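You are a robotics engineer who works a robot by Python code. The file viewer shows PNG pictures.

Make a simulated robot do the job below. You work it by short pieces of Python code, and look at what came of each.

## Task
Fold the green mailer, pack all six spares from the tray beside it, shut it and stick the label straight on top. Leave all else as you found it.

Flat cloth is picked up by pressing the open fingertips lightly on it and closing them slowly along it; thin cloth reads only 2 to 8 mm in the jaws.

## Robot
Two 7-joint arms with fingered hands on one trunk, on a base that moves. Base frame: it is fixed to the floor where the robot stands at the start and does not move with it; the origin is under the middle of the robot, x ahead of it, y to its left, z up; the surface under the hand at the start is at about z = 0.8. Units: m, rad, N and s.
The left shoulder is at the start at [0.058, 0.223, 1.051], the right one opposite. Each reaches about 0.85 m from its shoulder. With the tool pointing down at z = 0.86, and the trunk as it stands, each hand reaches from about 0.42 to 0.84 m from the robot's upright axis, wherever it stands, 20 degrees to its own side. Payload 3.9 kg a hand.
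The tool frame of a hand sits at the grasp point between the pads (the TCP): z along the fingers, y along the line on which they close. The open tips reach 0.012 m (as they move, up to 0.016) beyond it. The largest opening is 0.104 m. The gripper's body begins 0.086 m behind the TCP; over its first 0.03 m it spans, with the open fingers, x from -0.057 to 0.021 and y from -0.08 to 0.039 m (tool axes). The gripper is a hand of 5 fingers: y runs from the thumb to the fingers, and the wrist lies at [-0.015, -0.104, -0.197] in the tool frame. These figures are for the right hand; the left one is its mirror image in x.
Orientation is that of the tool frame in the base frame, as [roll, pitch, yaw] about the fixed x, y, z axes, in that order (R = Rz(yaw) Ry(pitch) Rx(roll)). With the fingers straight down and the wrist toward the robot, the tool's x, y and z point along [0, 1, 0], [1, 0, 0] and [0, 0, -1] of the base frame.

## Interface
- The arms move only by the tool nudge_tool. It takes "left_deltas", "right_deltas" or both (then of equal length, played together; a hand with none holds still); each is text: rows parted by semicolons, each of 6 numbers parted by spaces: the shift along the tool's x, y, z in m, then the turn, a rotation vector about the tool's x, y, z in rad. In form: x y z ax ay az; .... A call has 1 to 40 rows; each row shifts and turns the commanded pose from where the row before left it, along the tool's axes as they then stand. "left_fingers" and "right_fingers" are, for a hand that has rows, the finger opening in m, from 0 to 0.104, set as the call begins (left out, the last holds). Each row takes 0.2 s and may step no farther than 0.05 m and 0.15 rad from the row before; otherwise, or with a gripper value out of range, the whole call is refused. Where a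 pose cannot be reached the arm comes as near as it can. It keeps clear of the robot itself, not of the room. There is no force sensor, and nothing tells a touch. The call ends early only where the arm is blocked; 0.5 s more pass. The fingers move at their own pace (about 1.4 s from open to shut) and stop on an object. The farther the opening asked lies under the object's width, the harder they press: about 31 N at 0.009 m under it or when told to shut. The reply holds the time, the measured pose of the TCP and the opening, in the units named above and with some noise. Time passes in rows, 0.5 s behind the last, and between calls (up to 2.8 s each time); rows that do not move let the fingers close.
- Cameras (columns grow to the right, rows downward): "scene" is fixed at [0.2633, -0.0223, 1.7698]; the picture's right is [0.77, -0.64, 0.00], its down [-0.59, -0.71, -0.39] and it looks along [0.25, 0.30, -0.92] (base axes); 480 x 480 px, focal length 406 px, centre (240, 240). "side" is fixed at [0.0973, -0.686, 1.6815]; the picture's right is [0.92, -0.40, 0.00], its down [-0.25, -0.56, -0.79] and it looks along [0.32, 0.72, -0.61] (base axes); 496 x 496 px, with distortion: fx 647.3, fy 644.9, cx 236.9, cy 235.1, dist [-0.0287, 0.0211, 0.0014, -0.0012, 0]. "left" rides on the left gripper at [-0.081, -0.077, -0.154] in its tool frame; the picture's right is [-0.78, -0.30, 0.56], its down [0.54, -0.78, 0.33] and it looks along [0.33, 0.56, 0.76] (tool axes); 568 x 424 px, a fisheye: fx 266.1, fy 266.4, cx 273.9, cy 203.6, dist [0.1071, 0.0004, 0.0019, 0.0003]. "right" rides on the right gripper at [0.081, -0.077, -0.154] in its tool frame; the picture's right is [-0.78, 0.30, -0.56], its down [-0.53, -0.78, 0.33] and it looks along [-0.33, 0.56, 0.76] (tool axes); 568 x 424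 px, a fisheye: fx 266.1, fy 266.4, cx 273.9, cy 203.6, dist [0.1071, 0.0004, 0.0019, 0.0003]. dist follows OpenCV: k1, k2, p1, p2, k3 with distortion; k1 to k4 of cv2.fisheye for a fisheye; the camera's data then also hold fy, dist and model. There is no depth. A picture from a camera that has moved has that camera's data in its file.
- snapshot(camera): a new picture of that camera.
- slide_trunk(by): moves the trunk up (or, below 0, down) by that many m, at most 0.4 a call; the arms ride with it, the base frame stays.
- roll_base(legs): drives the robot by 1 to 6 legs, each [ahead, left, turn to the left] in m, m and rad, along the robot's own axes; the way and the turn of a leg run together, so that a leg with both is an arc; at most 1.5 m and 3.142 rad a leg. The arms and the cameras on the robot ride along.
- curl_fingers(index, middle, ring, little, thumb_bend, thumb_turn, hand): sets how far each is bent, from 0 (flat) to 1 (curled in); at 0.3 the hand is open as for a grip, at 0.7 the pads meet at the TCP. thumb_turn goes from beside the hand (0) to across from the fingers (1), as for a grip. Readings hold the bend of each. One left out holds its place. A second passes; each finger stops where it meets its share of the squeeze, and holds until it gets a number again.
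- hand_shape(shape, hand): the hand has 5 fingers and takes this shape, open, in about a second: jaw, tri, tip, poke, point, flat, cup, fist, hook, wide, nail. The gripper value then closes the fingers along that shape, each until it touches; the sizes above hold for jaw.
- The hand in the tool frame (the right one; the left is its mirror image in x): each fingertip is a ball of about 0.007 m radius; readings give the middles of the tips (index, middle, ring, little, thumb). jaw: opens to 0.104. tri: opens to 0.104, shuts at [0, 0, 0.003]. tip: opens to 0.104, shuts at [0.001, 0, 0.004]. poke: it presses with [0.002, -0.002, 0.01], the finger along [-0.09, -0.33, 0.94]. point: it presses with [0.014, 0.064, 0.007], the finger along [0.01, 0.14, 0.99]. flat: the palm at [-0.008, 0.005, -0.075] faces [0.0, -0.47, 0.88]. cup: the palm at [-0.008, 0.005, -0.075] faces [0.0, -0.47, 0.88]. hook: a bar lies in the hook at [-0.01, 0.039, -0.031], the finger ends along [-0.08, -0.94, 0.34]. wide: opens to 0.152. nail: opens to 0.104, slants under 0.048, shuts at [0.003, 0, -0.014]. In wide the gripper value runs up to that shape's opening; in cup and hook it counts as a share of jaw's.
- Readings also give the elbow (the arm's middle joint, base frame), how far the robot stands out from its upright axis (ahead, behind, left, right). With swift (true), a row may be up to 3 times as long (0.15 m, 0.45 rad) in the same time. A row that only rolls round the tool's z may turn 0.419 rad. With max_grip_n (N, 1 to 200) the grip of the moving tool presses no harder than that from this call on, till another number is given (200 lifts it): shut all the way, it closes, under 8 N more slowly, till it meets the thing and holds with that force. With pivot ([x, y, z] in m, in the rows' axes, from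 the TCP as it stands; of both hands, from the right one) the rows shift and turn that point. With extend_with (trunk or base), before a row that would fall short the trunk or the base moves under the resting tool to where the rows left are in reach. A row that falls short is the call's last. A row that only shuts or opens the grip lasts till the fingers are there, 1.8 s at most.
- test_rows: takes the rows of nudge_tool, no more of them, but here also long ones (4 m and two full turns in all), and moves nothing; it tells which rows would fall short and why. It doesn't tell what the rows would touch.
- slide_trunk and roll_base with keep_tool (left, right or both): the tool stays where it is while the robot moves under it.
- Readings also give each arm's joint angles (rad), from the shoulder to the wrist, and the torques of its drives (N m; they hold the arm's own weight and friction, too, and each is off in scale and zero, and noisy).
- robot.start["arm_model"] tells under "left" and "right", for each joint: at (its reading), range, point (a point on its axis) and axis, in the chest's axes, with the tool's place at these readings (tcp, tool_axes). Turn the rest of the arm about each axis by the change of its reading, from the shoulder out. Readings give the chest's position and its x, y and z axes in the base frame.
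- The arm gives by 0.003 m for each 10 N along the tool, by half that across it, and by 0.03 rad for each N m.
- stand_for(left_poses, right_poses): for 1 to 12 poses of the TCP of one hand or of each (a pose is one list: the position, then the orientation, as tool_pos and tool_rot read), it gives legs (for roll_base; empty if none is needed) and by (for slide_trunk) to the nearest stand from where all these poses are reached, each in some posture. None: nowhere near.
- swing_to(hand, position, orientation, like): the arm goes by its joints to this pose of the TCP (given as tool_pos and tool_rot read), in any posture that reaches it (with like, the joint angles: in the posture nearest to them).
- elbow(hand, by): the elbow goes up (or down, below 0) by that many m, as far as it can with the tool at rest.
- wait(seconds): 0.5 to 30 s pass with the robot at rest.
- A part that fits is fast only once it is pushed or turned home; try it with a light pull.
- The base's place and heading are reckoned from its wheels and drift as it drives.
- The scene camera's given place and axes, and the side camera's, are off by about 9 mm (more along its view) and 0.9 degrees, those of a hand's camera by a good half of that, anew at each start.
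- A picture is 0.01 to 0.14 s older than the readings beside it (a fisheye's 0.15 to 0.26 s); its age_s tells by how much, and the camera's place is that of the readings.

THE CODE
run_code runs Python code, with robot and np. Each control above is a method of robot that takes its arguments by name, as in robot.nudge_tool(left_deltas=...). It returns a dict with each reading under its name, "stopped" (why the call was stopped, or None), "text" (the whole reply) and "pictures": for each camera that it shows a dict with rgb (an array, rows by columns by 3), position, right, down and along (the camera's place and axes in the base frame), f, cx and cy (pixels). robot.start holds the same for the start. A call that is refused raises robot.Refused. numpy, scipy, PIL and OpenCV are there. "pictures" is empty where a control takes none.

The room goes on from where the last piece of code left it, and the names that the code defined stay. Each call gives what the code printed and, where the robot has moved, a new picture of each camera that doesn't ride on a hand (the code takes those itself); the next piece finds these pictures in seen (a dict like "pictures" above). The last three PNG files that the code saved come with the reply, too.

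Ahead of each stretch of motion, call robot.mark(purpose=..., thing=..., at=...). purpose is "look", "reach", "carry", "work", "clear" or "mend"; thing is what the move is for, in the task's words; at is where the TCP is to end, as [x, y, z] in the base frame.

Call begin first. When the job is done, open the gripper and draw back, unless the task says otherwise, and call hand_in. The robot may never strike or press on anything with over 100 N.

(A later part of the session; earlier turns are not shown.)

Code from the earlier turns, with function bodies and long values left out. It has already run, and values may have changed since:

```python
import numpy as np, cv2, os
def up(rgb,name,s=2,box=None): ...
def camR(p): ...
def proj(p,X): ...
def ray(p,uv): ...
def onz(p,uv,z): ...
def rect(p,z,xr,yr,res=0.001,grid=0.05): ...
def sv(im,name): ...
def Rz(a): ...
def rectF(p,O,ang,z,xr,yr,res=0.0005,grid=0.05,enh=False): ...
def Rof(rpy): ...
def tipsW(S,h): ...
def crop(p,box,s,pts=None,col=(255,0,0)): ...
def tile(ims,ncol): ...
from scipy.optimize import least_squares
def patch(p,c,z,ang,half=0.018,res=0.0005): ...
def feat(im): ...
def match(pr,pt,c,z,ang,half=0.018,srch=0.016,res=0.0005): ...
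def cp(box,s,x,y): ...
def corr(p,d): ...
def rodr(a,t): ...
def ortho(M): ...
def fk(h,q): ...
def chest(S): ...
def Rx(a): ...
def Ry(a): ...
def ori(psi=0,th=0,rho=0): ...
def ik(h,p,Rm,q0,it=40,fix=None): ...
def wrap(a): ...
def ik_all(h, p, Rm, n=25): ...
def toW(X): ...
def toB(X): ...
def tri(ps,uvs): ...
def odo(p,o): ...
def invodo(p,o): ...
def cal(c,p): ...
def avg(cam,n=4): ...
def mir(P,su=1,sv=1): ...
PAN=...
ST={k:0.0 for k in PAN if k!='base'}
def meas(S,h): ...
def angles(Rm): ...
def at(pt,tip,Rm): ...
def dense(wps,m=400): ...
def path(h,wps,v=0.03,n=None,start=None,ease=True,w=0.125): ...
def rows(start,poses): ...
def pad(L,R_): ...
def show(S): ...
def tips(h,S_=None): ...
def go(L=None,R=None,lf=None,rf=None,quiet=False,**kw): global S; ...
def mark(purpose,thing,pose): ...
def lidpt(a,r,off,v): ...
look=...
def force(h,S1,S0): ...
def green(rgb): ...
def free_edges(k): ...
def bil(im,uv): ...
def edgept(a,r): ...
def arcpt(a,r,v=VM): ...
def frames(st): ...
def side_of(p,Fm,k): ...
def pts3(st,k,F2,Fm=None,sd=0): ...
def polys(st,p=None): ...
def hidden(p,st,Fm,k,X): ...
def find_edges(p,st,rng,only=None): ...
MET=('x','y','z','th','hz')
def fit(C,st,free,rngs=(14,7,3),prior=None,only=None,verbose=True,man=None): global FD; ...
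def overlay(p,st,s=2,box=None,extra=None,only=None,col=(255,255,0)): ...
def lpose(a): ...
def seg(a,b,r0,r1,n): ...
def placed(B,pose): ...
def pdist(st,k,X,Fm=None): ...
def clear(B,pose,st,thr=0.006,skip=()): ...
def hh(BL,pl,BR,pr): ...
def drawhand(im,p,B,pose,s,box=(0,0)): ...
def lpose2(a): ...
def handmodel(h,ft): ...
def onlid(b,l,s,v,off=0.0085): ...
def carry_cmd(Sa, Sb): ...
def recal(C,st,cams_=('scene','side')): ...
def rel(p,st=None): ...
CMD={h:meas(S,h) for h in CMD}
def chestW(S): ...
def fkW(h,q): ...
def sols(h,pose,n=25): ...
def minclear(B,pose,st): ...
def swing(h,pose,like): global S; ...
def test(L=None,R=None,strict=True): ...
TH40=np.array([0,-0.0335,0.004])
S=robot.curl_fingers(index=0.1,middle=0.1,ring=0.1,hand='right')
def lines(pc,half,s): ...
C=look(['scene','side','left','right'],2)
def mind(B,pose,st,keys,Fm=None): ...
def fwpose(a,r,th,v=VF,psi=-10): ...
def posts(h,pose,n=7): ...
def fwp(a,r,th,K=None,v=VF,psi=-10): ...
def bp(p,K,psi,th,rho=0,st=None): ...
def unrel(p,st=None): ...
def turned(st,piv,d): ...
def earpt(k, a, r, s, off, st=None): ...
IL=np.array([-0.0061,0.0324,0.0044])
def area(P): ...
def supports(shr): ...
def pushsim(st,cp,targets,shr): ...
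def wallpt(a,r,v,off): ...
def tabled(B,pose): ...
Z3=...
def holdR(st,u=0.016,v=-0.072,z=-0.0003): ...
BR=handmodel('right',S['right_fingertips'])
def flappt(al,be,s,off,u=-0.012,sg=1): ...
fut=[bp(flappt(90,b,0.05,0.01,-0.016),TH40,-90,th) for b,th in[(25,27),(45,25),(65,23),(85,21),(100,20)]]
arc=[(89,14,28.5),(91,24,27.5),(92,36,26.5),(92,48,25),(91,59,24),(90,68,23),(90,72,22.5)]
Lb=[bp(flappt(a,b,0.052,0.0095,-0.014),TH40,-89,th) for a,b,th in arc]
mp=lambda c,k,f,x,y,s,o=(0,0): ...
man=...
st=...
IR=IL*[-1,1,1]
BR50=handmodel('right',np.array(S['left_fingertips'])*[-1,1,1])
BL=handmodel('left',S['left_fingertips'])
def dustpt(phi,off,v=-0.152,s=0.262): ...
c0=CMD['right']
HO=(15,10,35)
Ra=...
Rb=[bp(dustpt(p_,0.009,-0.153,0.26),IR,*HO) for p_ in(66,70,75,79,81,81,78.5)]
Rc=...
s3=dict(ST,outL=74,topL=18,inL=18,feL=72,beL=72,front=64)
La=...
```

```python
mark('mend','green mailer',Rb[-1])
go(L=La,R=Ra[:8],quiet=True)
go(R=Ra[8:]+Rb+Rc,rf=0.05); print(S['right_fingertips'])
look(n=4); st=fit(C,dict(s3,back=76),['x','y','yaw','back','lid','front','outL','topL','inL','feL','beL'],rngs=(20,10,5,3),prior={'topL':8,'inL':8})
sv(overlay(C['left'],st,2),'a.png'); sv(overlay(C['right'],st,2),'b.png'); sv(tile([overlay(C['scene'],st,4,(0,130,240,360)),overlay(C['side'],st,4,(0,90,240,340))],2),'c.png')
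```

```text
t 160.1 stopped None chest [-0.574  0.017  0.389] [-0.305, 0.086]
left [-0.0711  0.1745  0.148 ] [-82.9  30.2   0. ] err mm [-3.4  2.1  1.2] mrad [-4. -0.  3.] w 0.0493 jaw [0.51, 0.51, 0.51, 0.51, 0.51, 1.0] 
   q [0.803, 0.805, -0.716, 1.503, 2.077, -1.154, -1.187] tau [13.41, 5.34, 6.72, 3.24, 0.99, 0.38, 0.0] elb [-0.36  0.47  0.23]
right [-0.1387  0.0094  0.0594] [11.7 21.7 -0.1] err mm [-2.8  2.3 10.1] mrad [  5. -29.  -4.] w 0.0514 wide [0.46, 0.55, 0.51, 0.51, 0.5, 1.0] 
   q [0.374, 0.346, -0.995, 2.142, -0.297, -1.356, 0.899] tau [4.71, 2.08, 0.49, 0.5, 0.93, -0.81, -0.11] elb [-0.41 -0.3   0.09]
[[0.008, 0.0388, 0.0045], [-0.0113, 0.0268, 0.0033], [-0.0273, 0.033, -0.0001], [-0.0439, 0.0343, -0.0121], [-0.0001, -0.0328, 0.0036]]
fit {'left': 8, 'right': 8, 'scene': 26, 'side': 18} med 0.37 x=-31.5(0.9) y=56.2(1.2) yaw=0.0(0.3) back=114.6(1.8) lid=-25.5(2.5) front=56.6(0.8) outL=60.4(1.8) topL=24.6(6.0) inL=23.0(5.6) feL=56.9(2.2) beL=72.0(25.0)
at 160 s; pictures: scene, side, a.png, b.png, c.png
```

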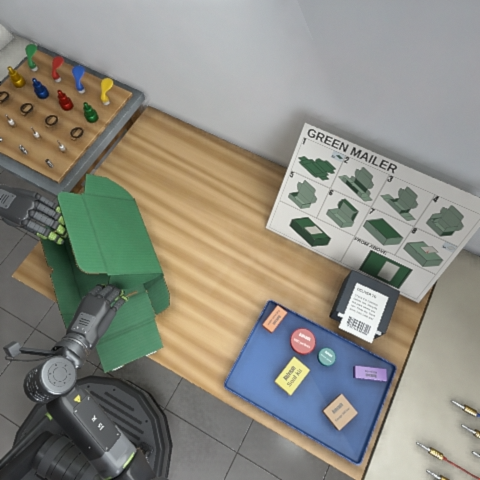

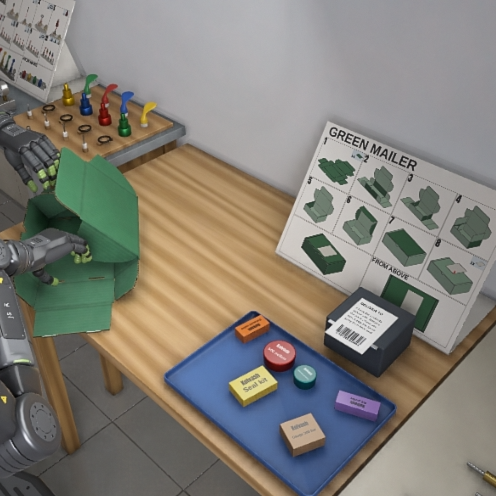

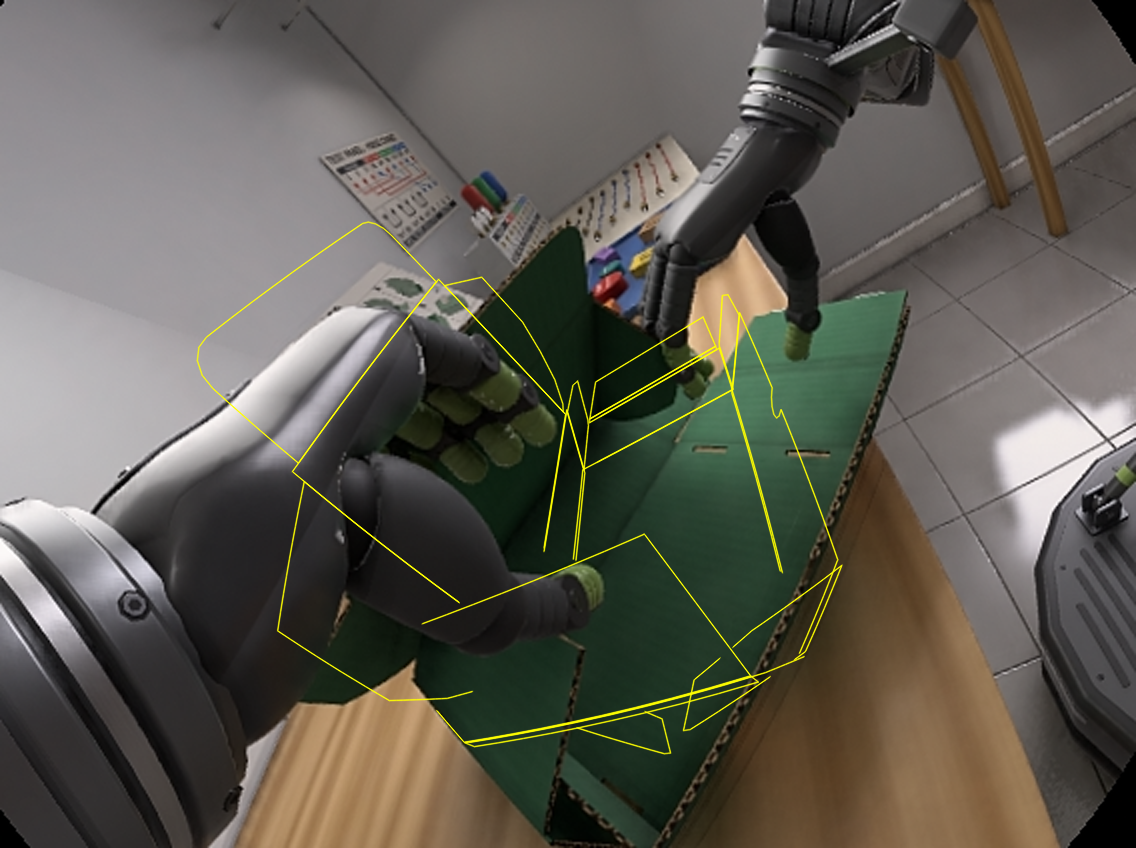

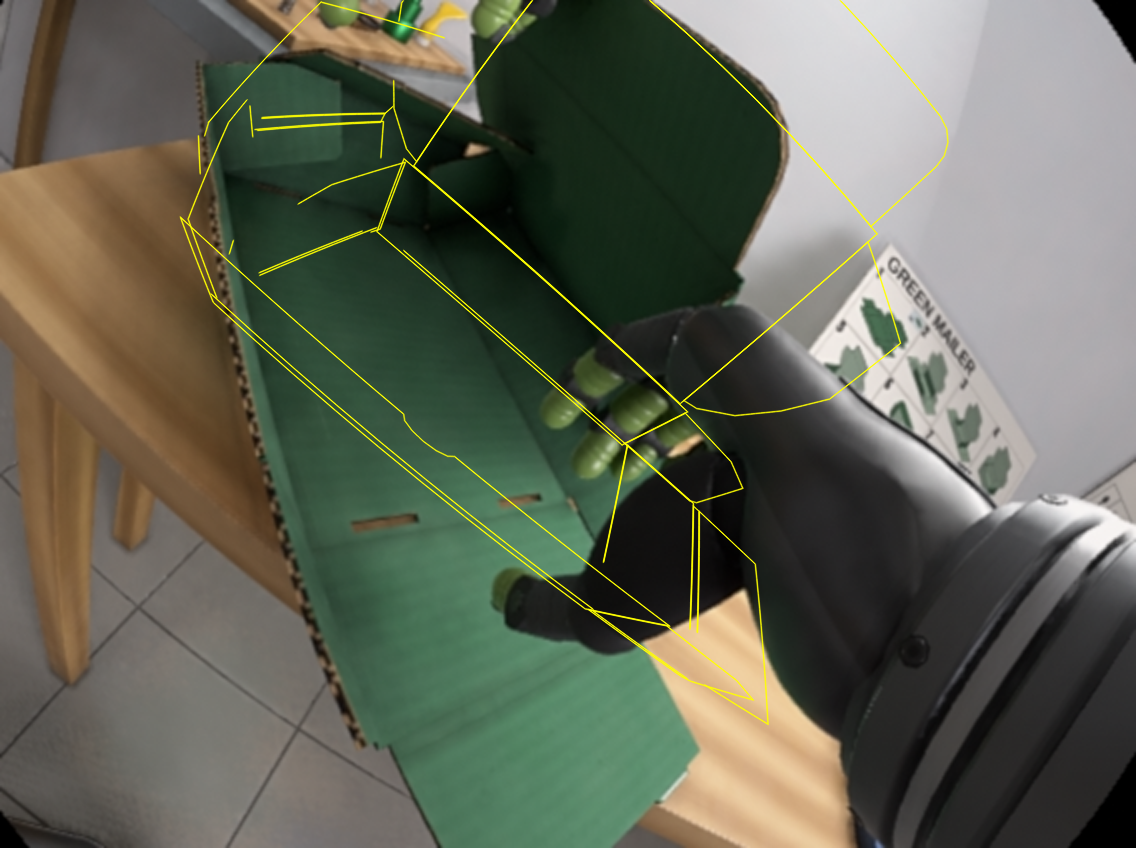

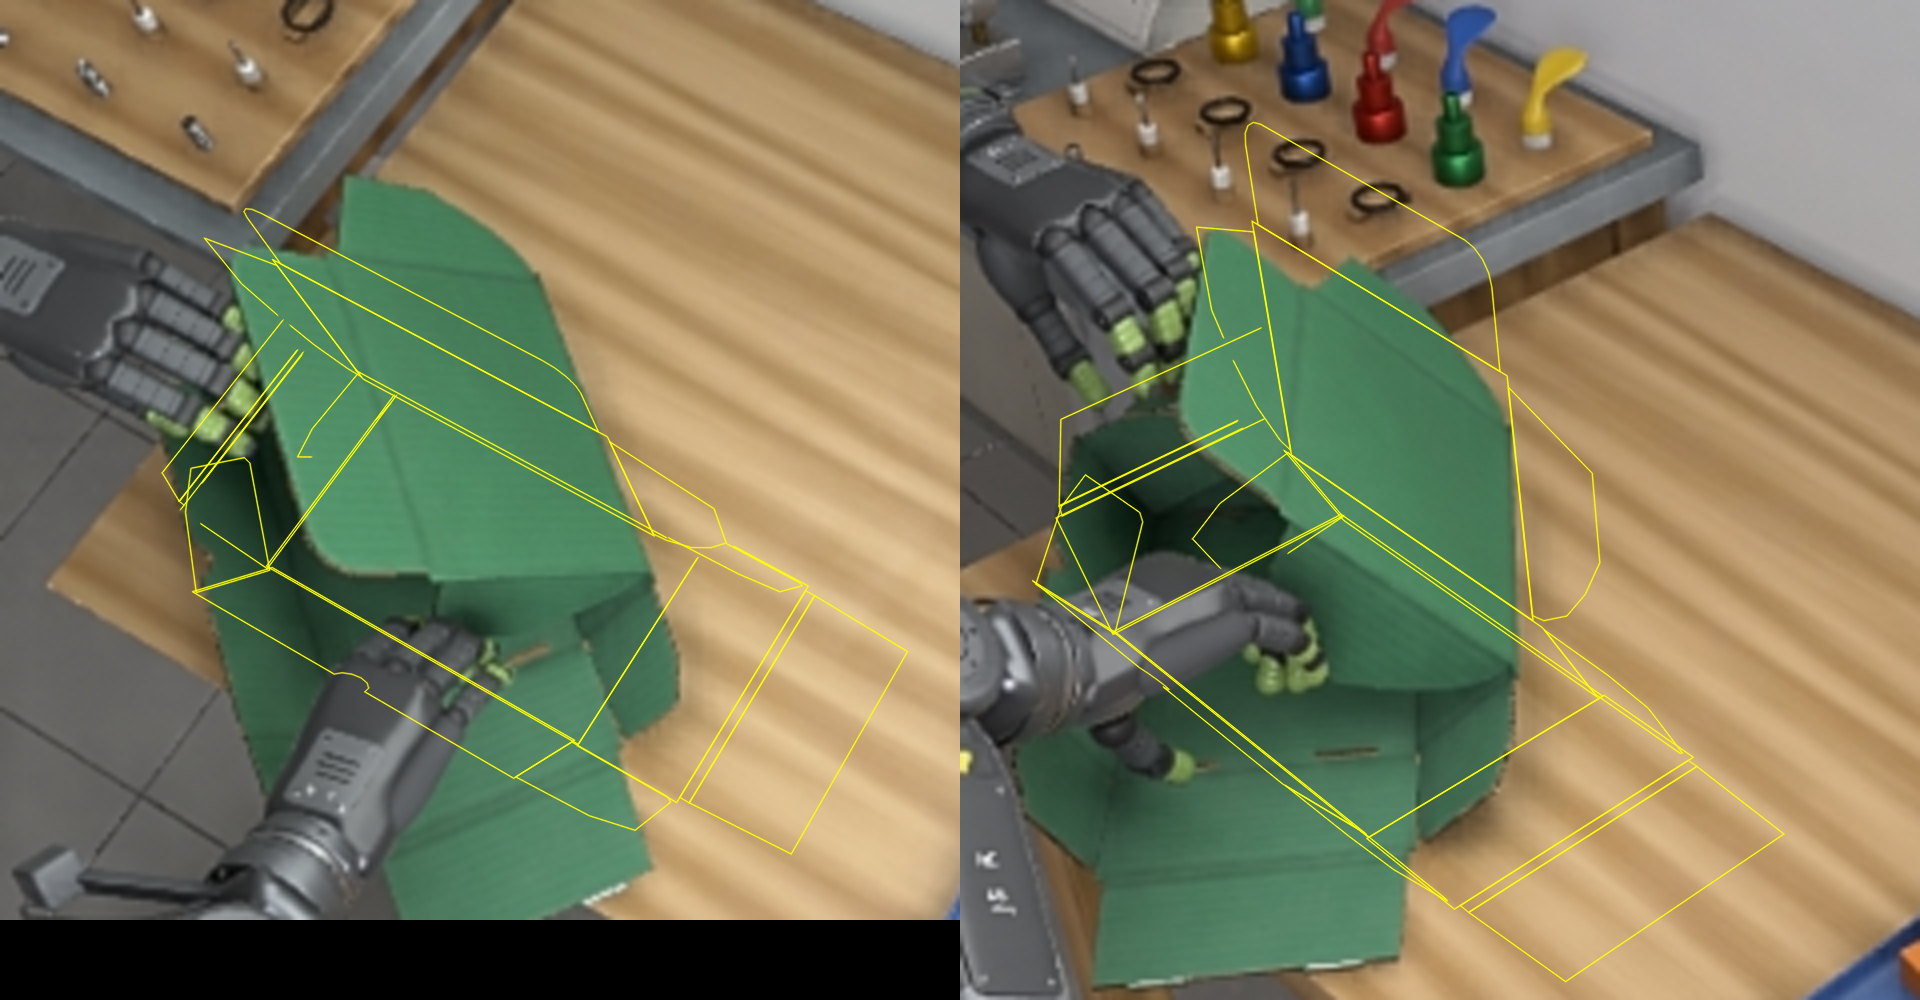

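```python
look(n=8)
def gam(im,g=0.65): return (255*(np.clip(im,0,255)/255.)**g).astype(np.uint8)
sv(gam(crop(C['left'],(150,90,480,424),4)),'a.png'); sv(gam(crop(C['right'],(80,0,420,424),3.2)),'b.png'); sv(gam(tile([crop(C['scene'],(20,160,200,390),6),crop(C['side'],(0,130,170,350),6)],2)),'c.png')
print(tips('right').round(3),tips('left').round(3))
```

```text
[[-0.103  0.025  0.07 ]
 [-0.111  0.004  0.066]
 [-0.103 -0.011  0.072]
 [-0.103 -0.028  0.083]
 [-0.167  0.003  0.044]] [[-0.073  0.145  0.161]
 [-0.056  0.147  0.16 ]
 [-0.041  0.15   0.165]
 [-0.026  0.155  0.175]
 [-0.074  0.201  0.129]]
at 160 s; pictures: a.png, b.png
```

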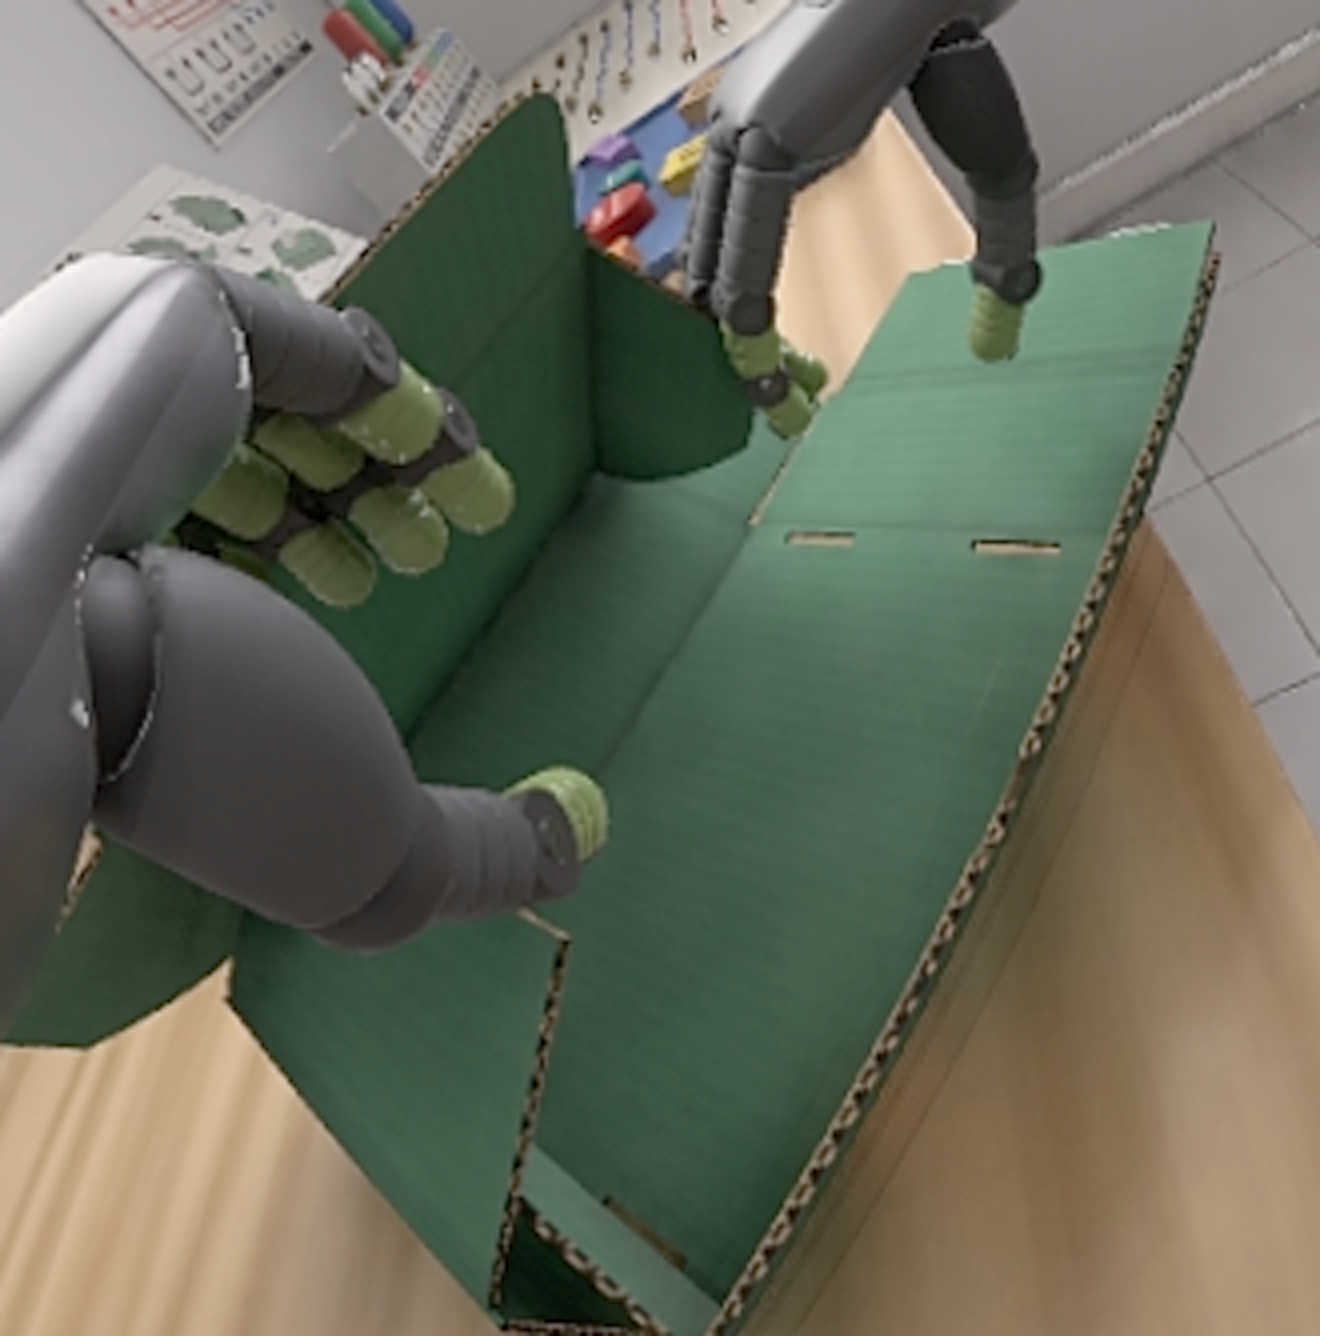

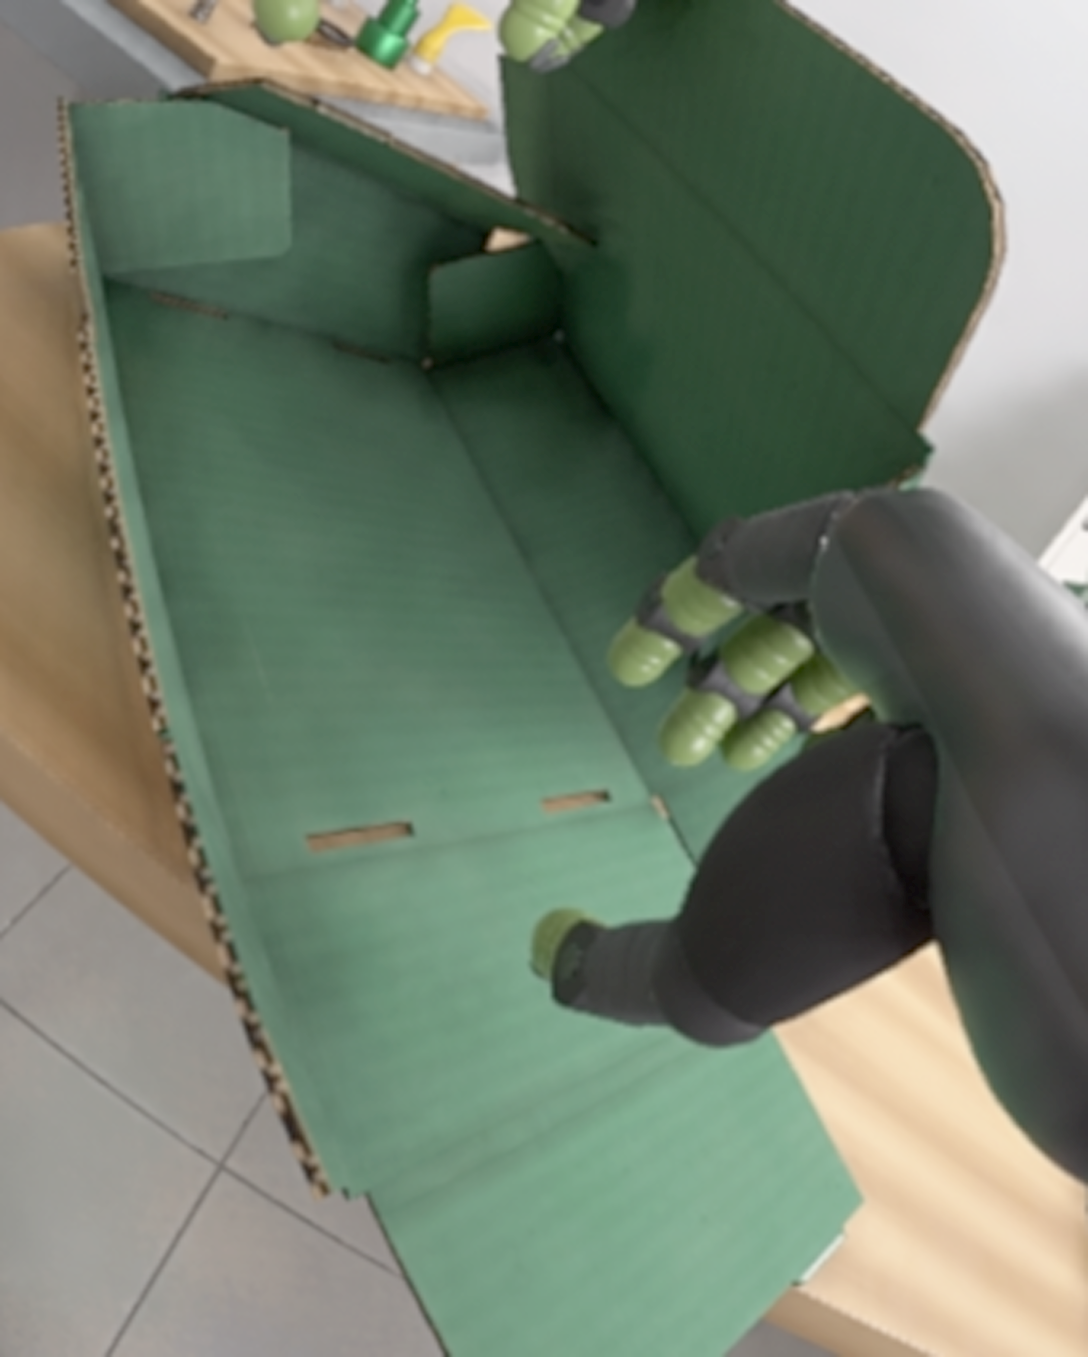

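```python
oL=(150,90); oR=(80,0)
man=[mp('right','base',(0.0765,-0.1185),655,800,3.2,oR),mp('right','base',(0.0765,0.1185),428,363,3.2,oR),mp('right','inR',(0.0705,-0.266),862,1200,3.2,oR),
 mp('right','inL',(0.0705,0.266),597,243,3.2,oR),mp('right','inL',(-0.0705,0.266),265,82,3.2,oR),mp('right','feL',(-0.131,0.188),288,130,3.2,oR),mp('right','feL',(-0.081,0.187),290,255,3.2,oR),
 mp('right','front',(-0.1478,0.115),65,100,3.2,oR),mp('right','beL',(0.131,0.188),432,267,3.2,oR),mp('right','lid',(0.2975,-0.1075),932,450,3.2,oR),mp('right','duL',(0.27,0.168),500,57,3.2,oR),
 mp('left','inR',(0.0705,-0.266),910,272,4,oL),mp('left','inR',(-0.0705,-0.266),1213,222,4,oL),mp('left','inL',(-0.0705,0.266),568,938,4,oL),mp('left','outL',(-0.0775,0.19),495,1325,4,oL),mp('left','base',(0.0765,-0.1185),752,522,4,oL),mp('left','lid',(0.1478,-0.1075),590,468,4,oL),
 mp('left','duR',(0.217,-0.168),750,440,4,oL)]
g=dict(ST,x=-0.11,y=0.09,yaw=-40,back=85,lid=45,front=66,outL=85,topL=30,inL=25,feL=85,beL=85,duR=90,outR=0)
def fitman(C,g,free,man,sig=25):
    def rs(x):
        s2=dict(g); s2.update(zip(free,x)); Fm=frames(s2)
        return np.r_[np.concatenate([proj(C[c],toB(pts3(s2,k,np.array([f]),Fm)))[0]-uv for c,k,f,uv in man]),[(s2[k]-g[k])/(0.05 if k in MET else sig) for k in free]]
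    so=least_squares(rs,[g[k] for k in free],x_scale=[0.001 if k in MET else 1 for k in free],loss='soft_l1'); s2=dict(g); s2.update(zip(free,map(float,so.x)))
    print(np.round(np.linalg.norm(so.fun[:2*len(man)].reshape(-1,2),axis=1),1),{k:round(s2[k],3) for k in free}); return s2
FR=['x','y','yaw','back','lid','front','outL','topL','inL','feL','beL','duR']
st=fitman(C,g,FR,man); st=fit(C,st,FR+['duL','tuck','beR','feR'],rngs=(6,3),man=man,prior={'topL':8,'inL':8})
def hov(c,st,s,box):
    return gam(overlay(C[c],st,s,box),0.75)
sv(hov('left',st,3,(150,90,480,424)),'a.png'); sv(hov('right',st,2.5,(80,0,420,424)),'b.png'); sv(tile([hov('scene',st,5,(20,160,200,390)),hov('side',st,5,(0,130,170,350))],2),'c.png')
BRn=handmodel('right',S['right_fingertips']); print(clear(BRn,meas(S,'right'),st,0.006),clear(BL,meas(S,'left'),st,0.01)); print(unrel(tips('right'),st).round(3),unrel(tips('left'),st).round(3))
```

```text
[ 2.9  3.1  2.2  1.1  0.5  0.9  0.6  0.9 37.5  0.   2.2  2.8  3.   2.1
  2.2  1.7  0.8  1.1] {'x': -0.041, 'y': 0.108, 'yaw': -37.551, 'back': 41.04, 'lid': 92.74, 'front': 61.353, 'outL': 78.127, 'topL': 55.187, 'inL': 19.305, 'feL': 93.429, 'beL': 114.364, 'duR': 84.337}
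fit {'left': 35, 'right': 66, 'scene': 77, 'side': 63} med 0.6 x=-41.9(0.4) y=107.1(0.5) yaw=-37.3(0.1) back=54.9(0.5) lid=81.7(0.5) front=60.9(0.3) outL=76.8(0.5) topL=58.9(5.2) inL=14.5(5.6) feL=88.6(0.9) beL=99.4(1.0) duR=94.0(1.2) duL=-8.4(0.8) tuck=-3.3(1.0) beR=-12.5(1.1) feR=-2.5(0.5)
['index_tip/duR 3', 'index/duR -8', 'middle/duR -1'] ['index/tuck 5', 'middle/tuck -7', 'ring/tuck -9', 'little_tip/tuck -1', 'little/tuck -8', 'palm/tuck 7']
[[ 0.001 -0.103  0.07 ]
 [ 0.008 -0.124  0.066]
 [ 0.023 -0.131  0.072]
 [ 0.033 -0.144  0.083]
 [-0.037 -0.158  0.044]] [[-0.048  0.011  0.161]
 [-0.035  0.023  0.16 ]
 [-0.025  0.034  0.165]
 [-0.017  0.048  0.175]
 [-0.083  0.055  0.129]]
at 160 s; pictures: a.png, b.png, c.png
```

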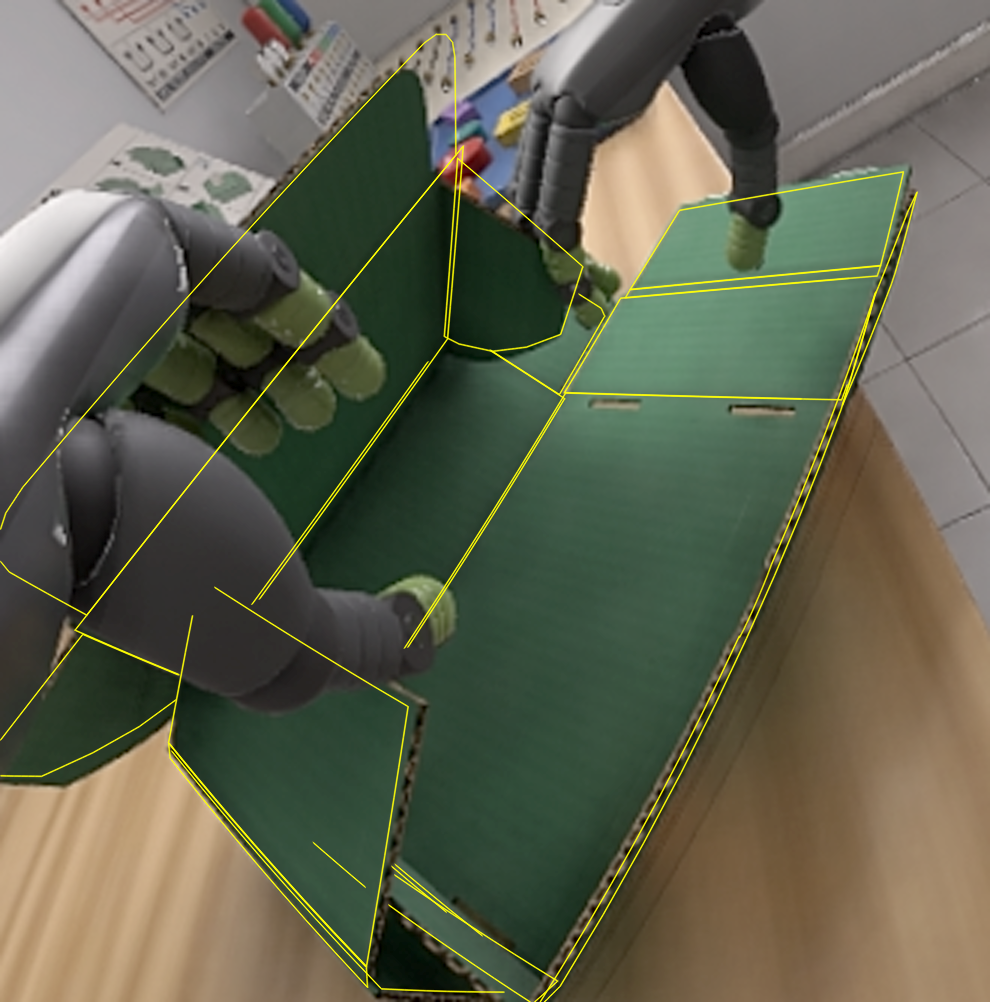

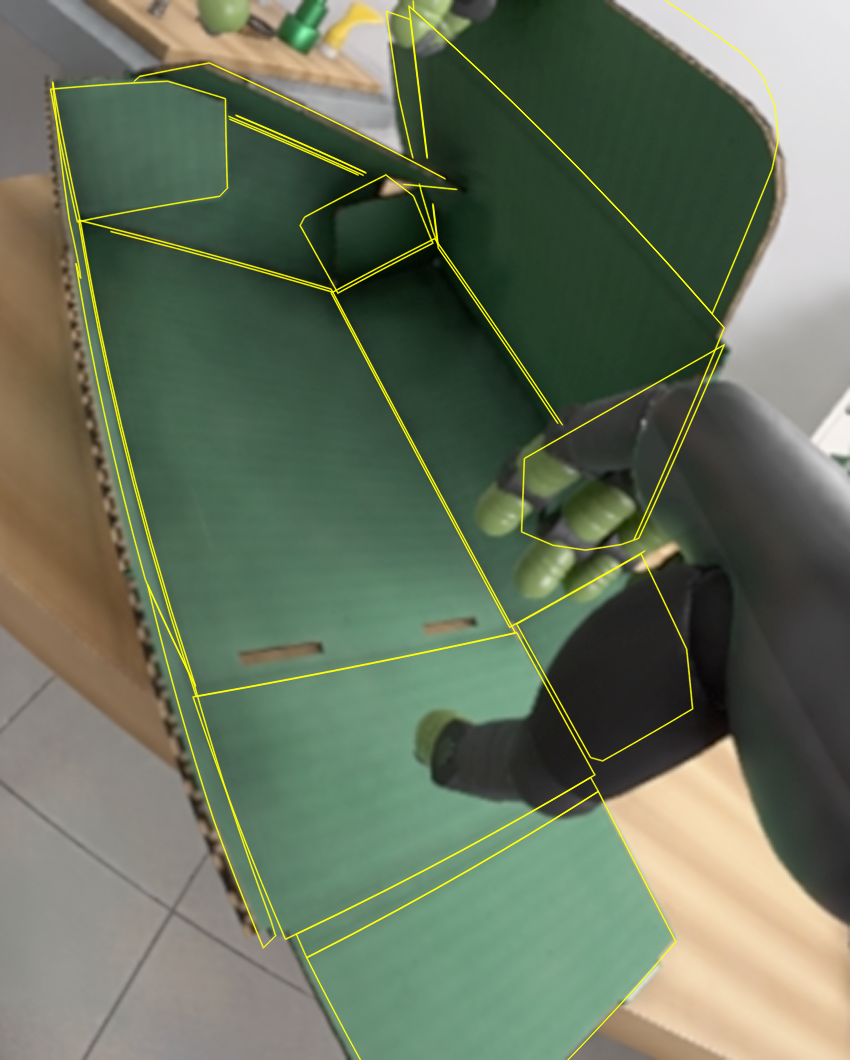

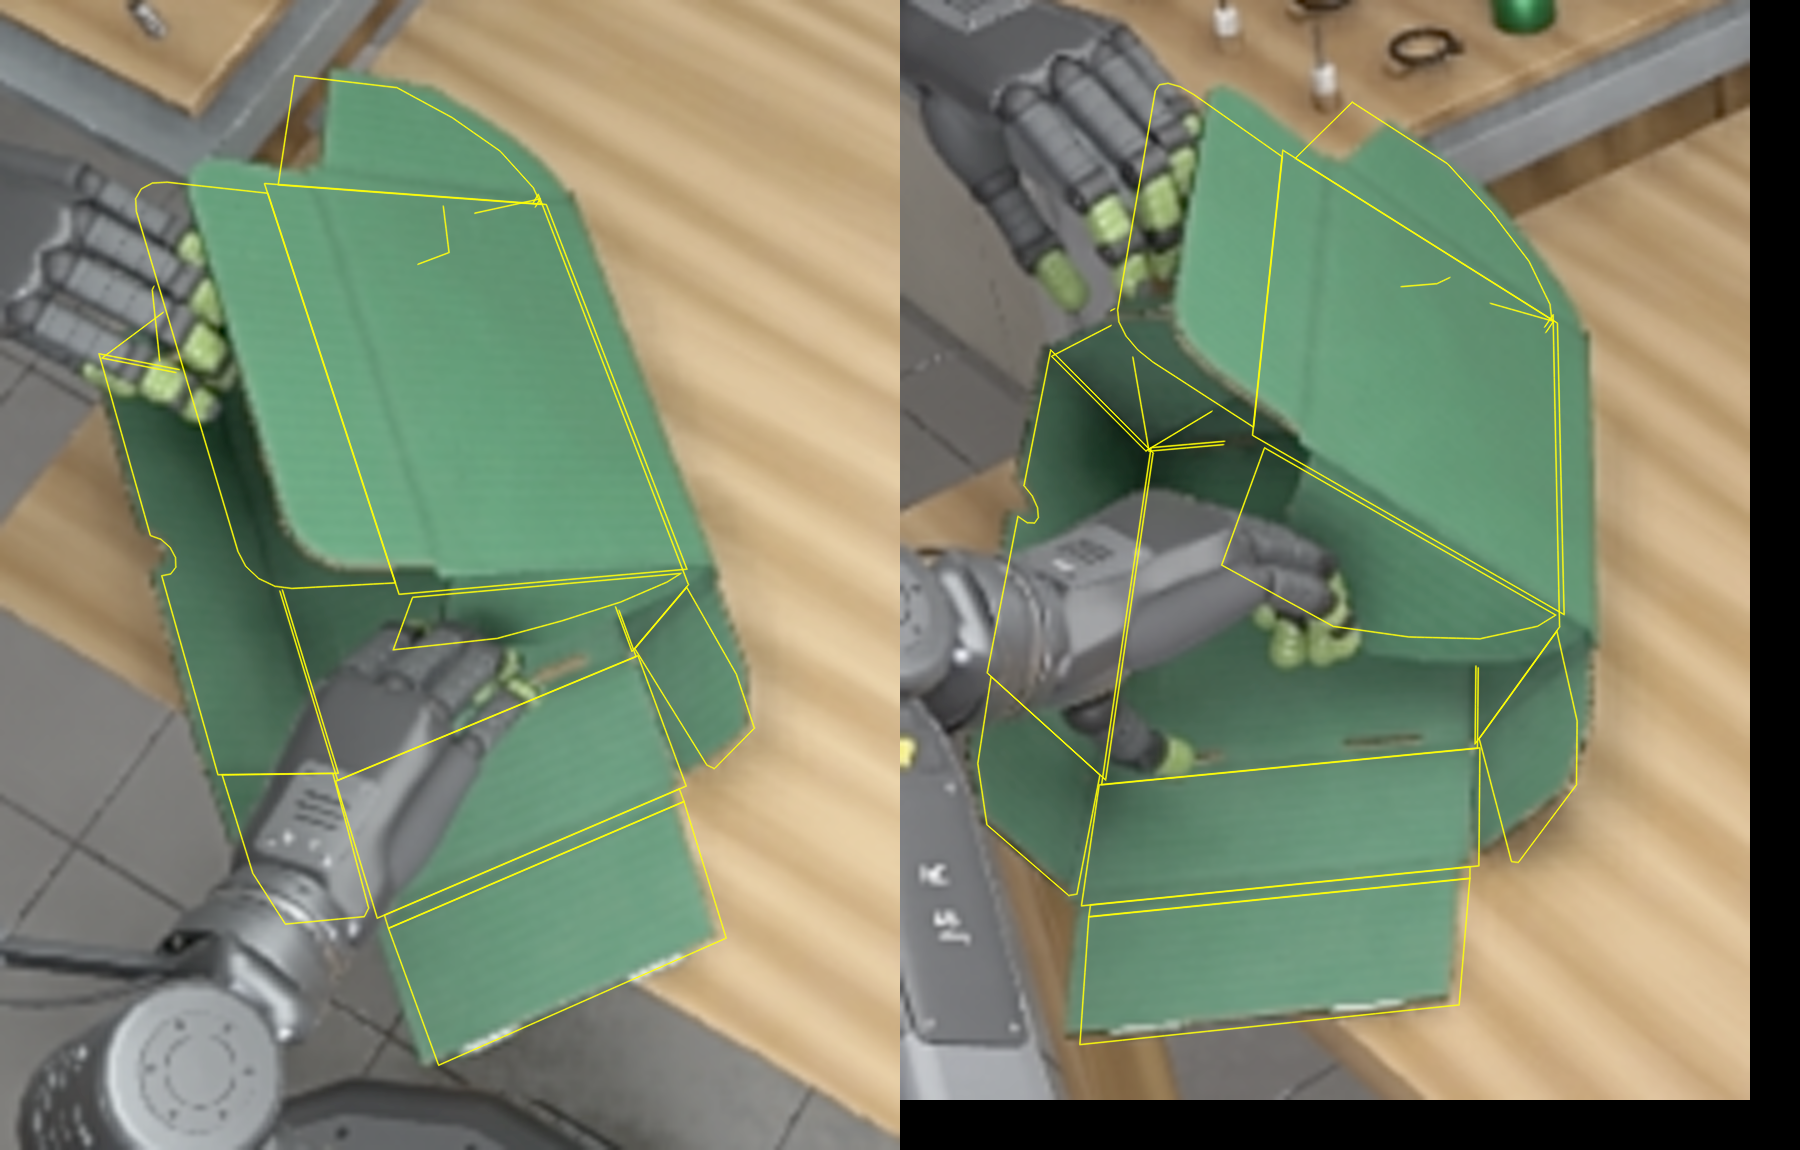

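```python
oS=(20,160); oD=(0,130)
man2=[m for m in man if m[1]!='beL']+[mp('scene','lid',(0.1478,0.1075),572,192,5,oS),mp('scene','lid',(0.1478,-0.1075),712,572,5,oS),mp('scene','lid',(0.2975,0.1075),322,170,5,oS),mp('scene','lid',(0.2975,-0.1075),438,572,5,oS),mp('scene','duL',(0.27,0.168),330,70,5,oS),
 mp('side','lid',(0.1478,-0.1075),696,635,5,oD),mp('side','lid',(0.1478,0.1075),688,332,5,oD),mp('side','lid',(0.2975,-0.1075),405,447,5,oD),mp('side','lid',(0.2975,0.1075),433,160,5,oD),mp('right','beL',(0.081,0.187),432,267,3.2,oR)]
def frames(st):
    Fm={'base':(Rz(np.radians(st['yaw']))@Ry(np.radians(st.get('pit',0)))@Rx(np.radians(st.get('rol',0))),np.array([st['x'],st['y'],st['z']+st['th']/2]))}
    for k,(par,pt,ax,poly) in PAN.items():
        if par is None: continue
        Rp,tp=Fm[par]; Ri=rodr(ax,np.radians(st[k])); c=np.array([*pt,st['hz']]); Fm[k]=(Rp@Ri,Rp@(c-Ri@c)+tp)
    return Fm
g=dict(st,back=41,lid=92,pit=0,rol=0,duL=0,beR=0,tuck=0,beL=85)
st=fitman(C,g,FR+['pit','rol','z','duL'],man2); st=fit(C,st,FR+['duL','tuck','pit','rol','z'],rngs=(4,3),man=man2,prior={'topL':8,'inL':8})
sv(hov('left',st,3,(150,90,480,424)),'a.png'); sv(hov('right',st,2.5,(80,0,420,424)),'b.png'); sv(tile([hov('scene',st,5,(20,160,200,390)),hov('side',st,5,(0,130,170,350))],2),'c.png')
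print(clear(BRn,meas(S,'right'),st,0.006),clear(BL,meas(S,'left'),st,0.01))
Fm=frames(st); Bp=placed(BRn,meas(S,'right'))
for n_ in('index','index_tip','middle','middle_tip','ring','little'): print(n_,np.round((Bp[n_][:,:3]-Fm['duR'][1])@Fm['duR'][0]*1000).astype(int).tolist())
```

```text
[1.3 1.7 1.4 0.8 0.6 1.1 0.7 1.2 1.1 0.7 1.3 1.8 0.8 1.  0.6 0.9 1.8 2.7
 1.5 2.3 1.3 1.4 0.4 2.2 1.3 0.5 1.8] {'x': -0.041, 'y': 0.11, 'yaw': -37.9, 'back': 37.231, 'lid': 96.053, 'front': 61.228, 'outL': 79.274, 'topL': 63.236, 'inL': 10.873, 'feL': 97.398, 'beL': 103.826, 'duR': 83.405, 'pit': -0.398, 'rol': -0.212, 'z': -0.0, 'duL': -0.655}
fit {'left': 41, 'right': 90, 'scene': 113, 'side': 129} med 0.3 x=-42.0(0.4) y=109.8(0.5) yaw=-37.8(0.1) back=37.4(0.3) lid=95.9(0.3) front=61.3(0.3) outL=78.6(0.5) topL=64.8(5.1) inL=10.1(5.5) feL=96.7(1.1) beL=103.5(0.9) duR=84.2(1.2) duL=-0.9(0.6) tuck=-1.7(0.7) pit=-0.2(0.1) rol=-0.2(0.1) z=-0.2(0.5)
['index/duR 1', 'middle/duR -6', 'ring/duR 5'] ['middle/tuck 8', 'ring/tuck -1', 'little/tuck -2']
index [[314, -165, -20], [306, -163, -13], [298, -161, -6], [290, -160, 1], [282, -158, 8], [282, -158, 8], [276, -162, 10], [269, -167, 12], [262, -172, 14]]
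index_tip [[255, -184, 10]]
middle [[303, -153, -31], [294, -153, -25], [285, -153, -18], [276, -152, -11], [267, -152, -4], [267, -152, -4], [261, -158, -4], [256, -164, -4], [250, -170, -4]]
middle_tip [[247, -183, -11]]
ring [[296, -145, -47], [288, -144, -40], [280, -143, -33], [272, -141, -25], [265, -140, -18], [265, -140, -18], [258, -145, -17], [252, -151, -16], [246, -156, -15]]
little [[293, -141, -66], [287, -140, -60], [281, -139, -54], [274, -137, -48], [268, -136, -42], [268, -136, -42], [263, -139, -40], [257, -142, -37], [252, -145, -35]]
at 160 s; pictures: a.png, b.png, c.png
```

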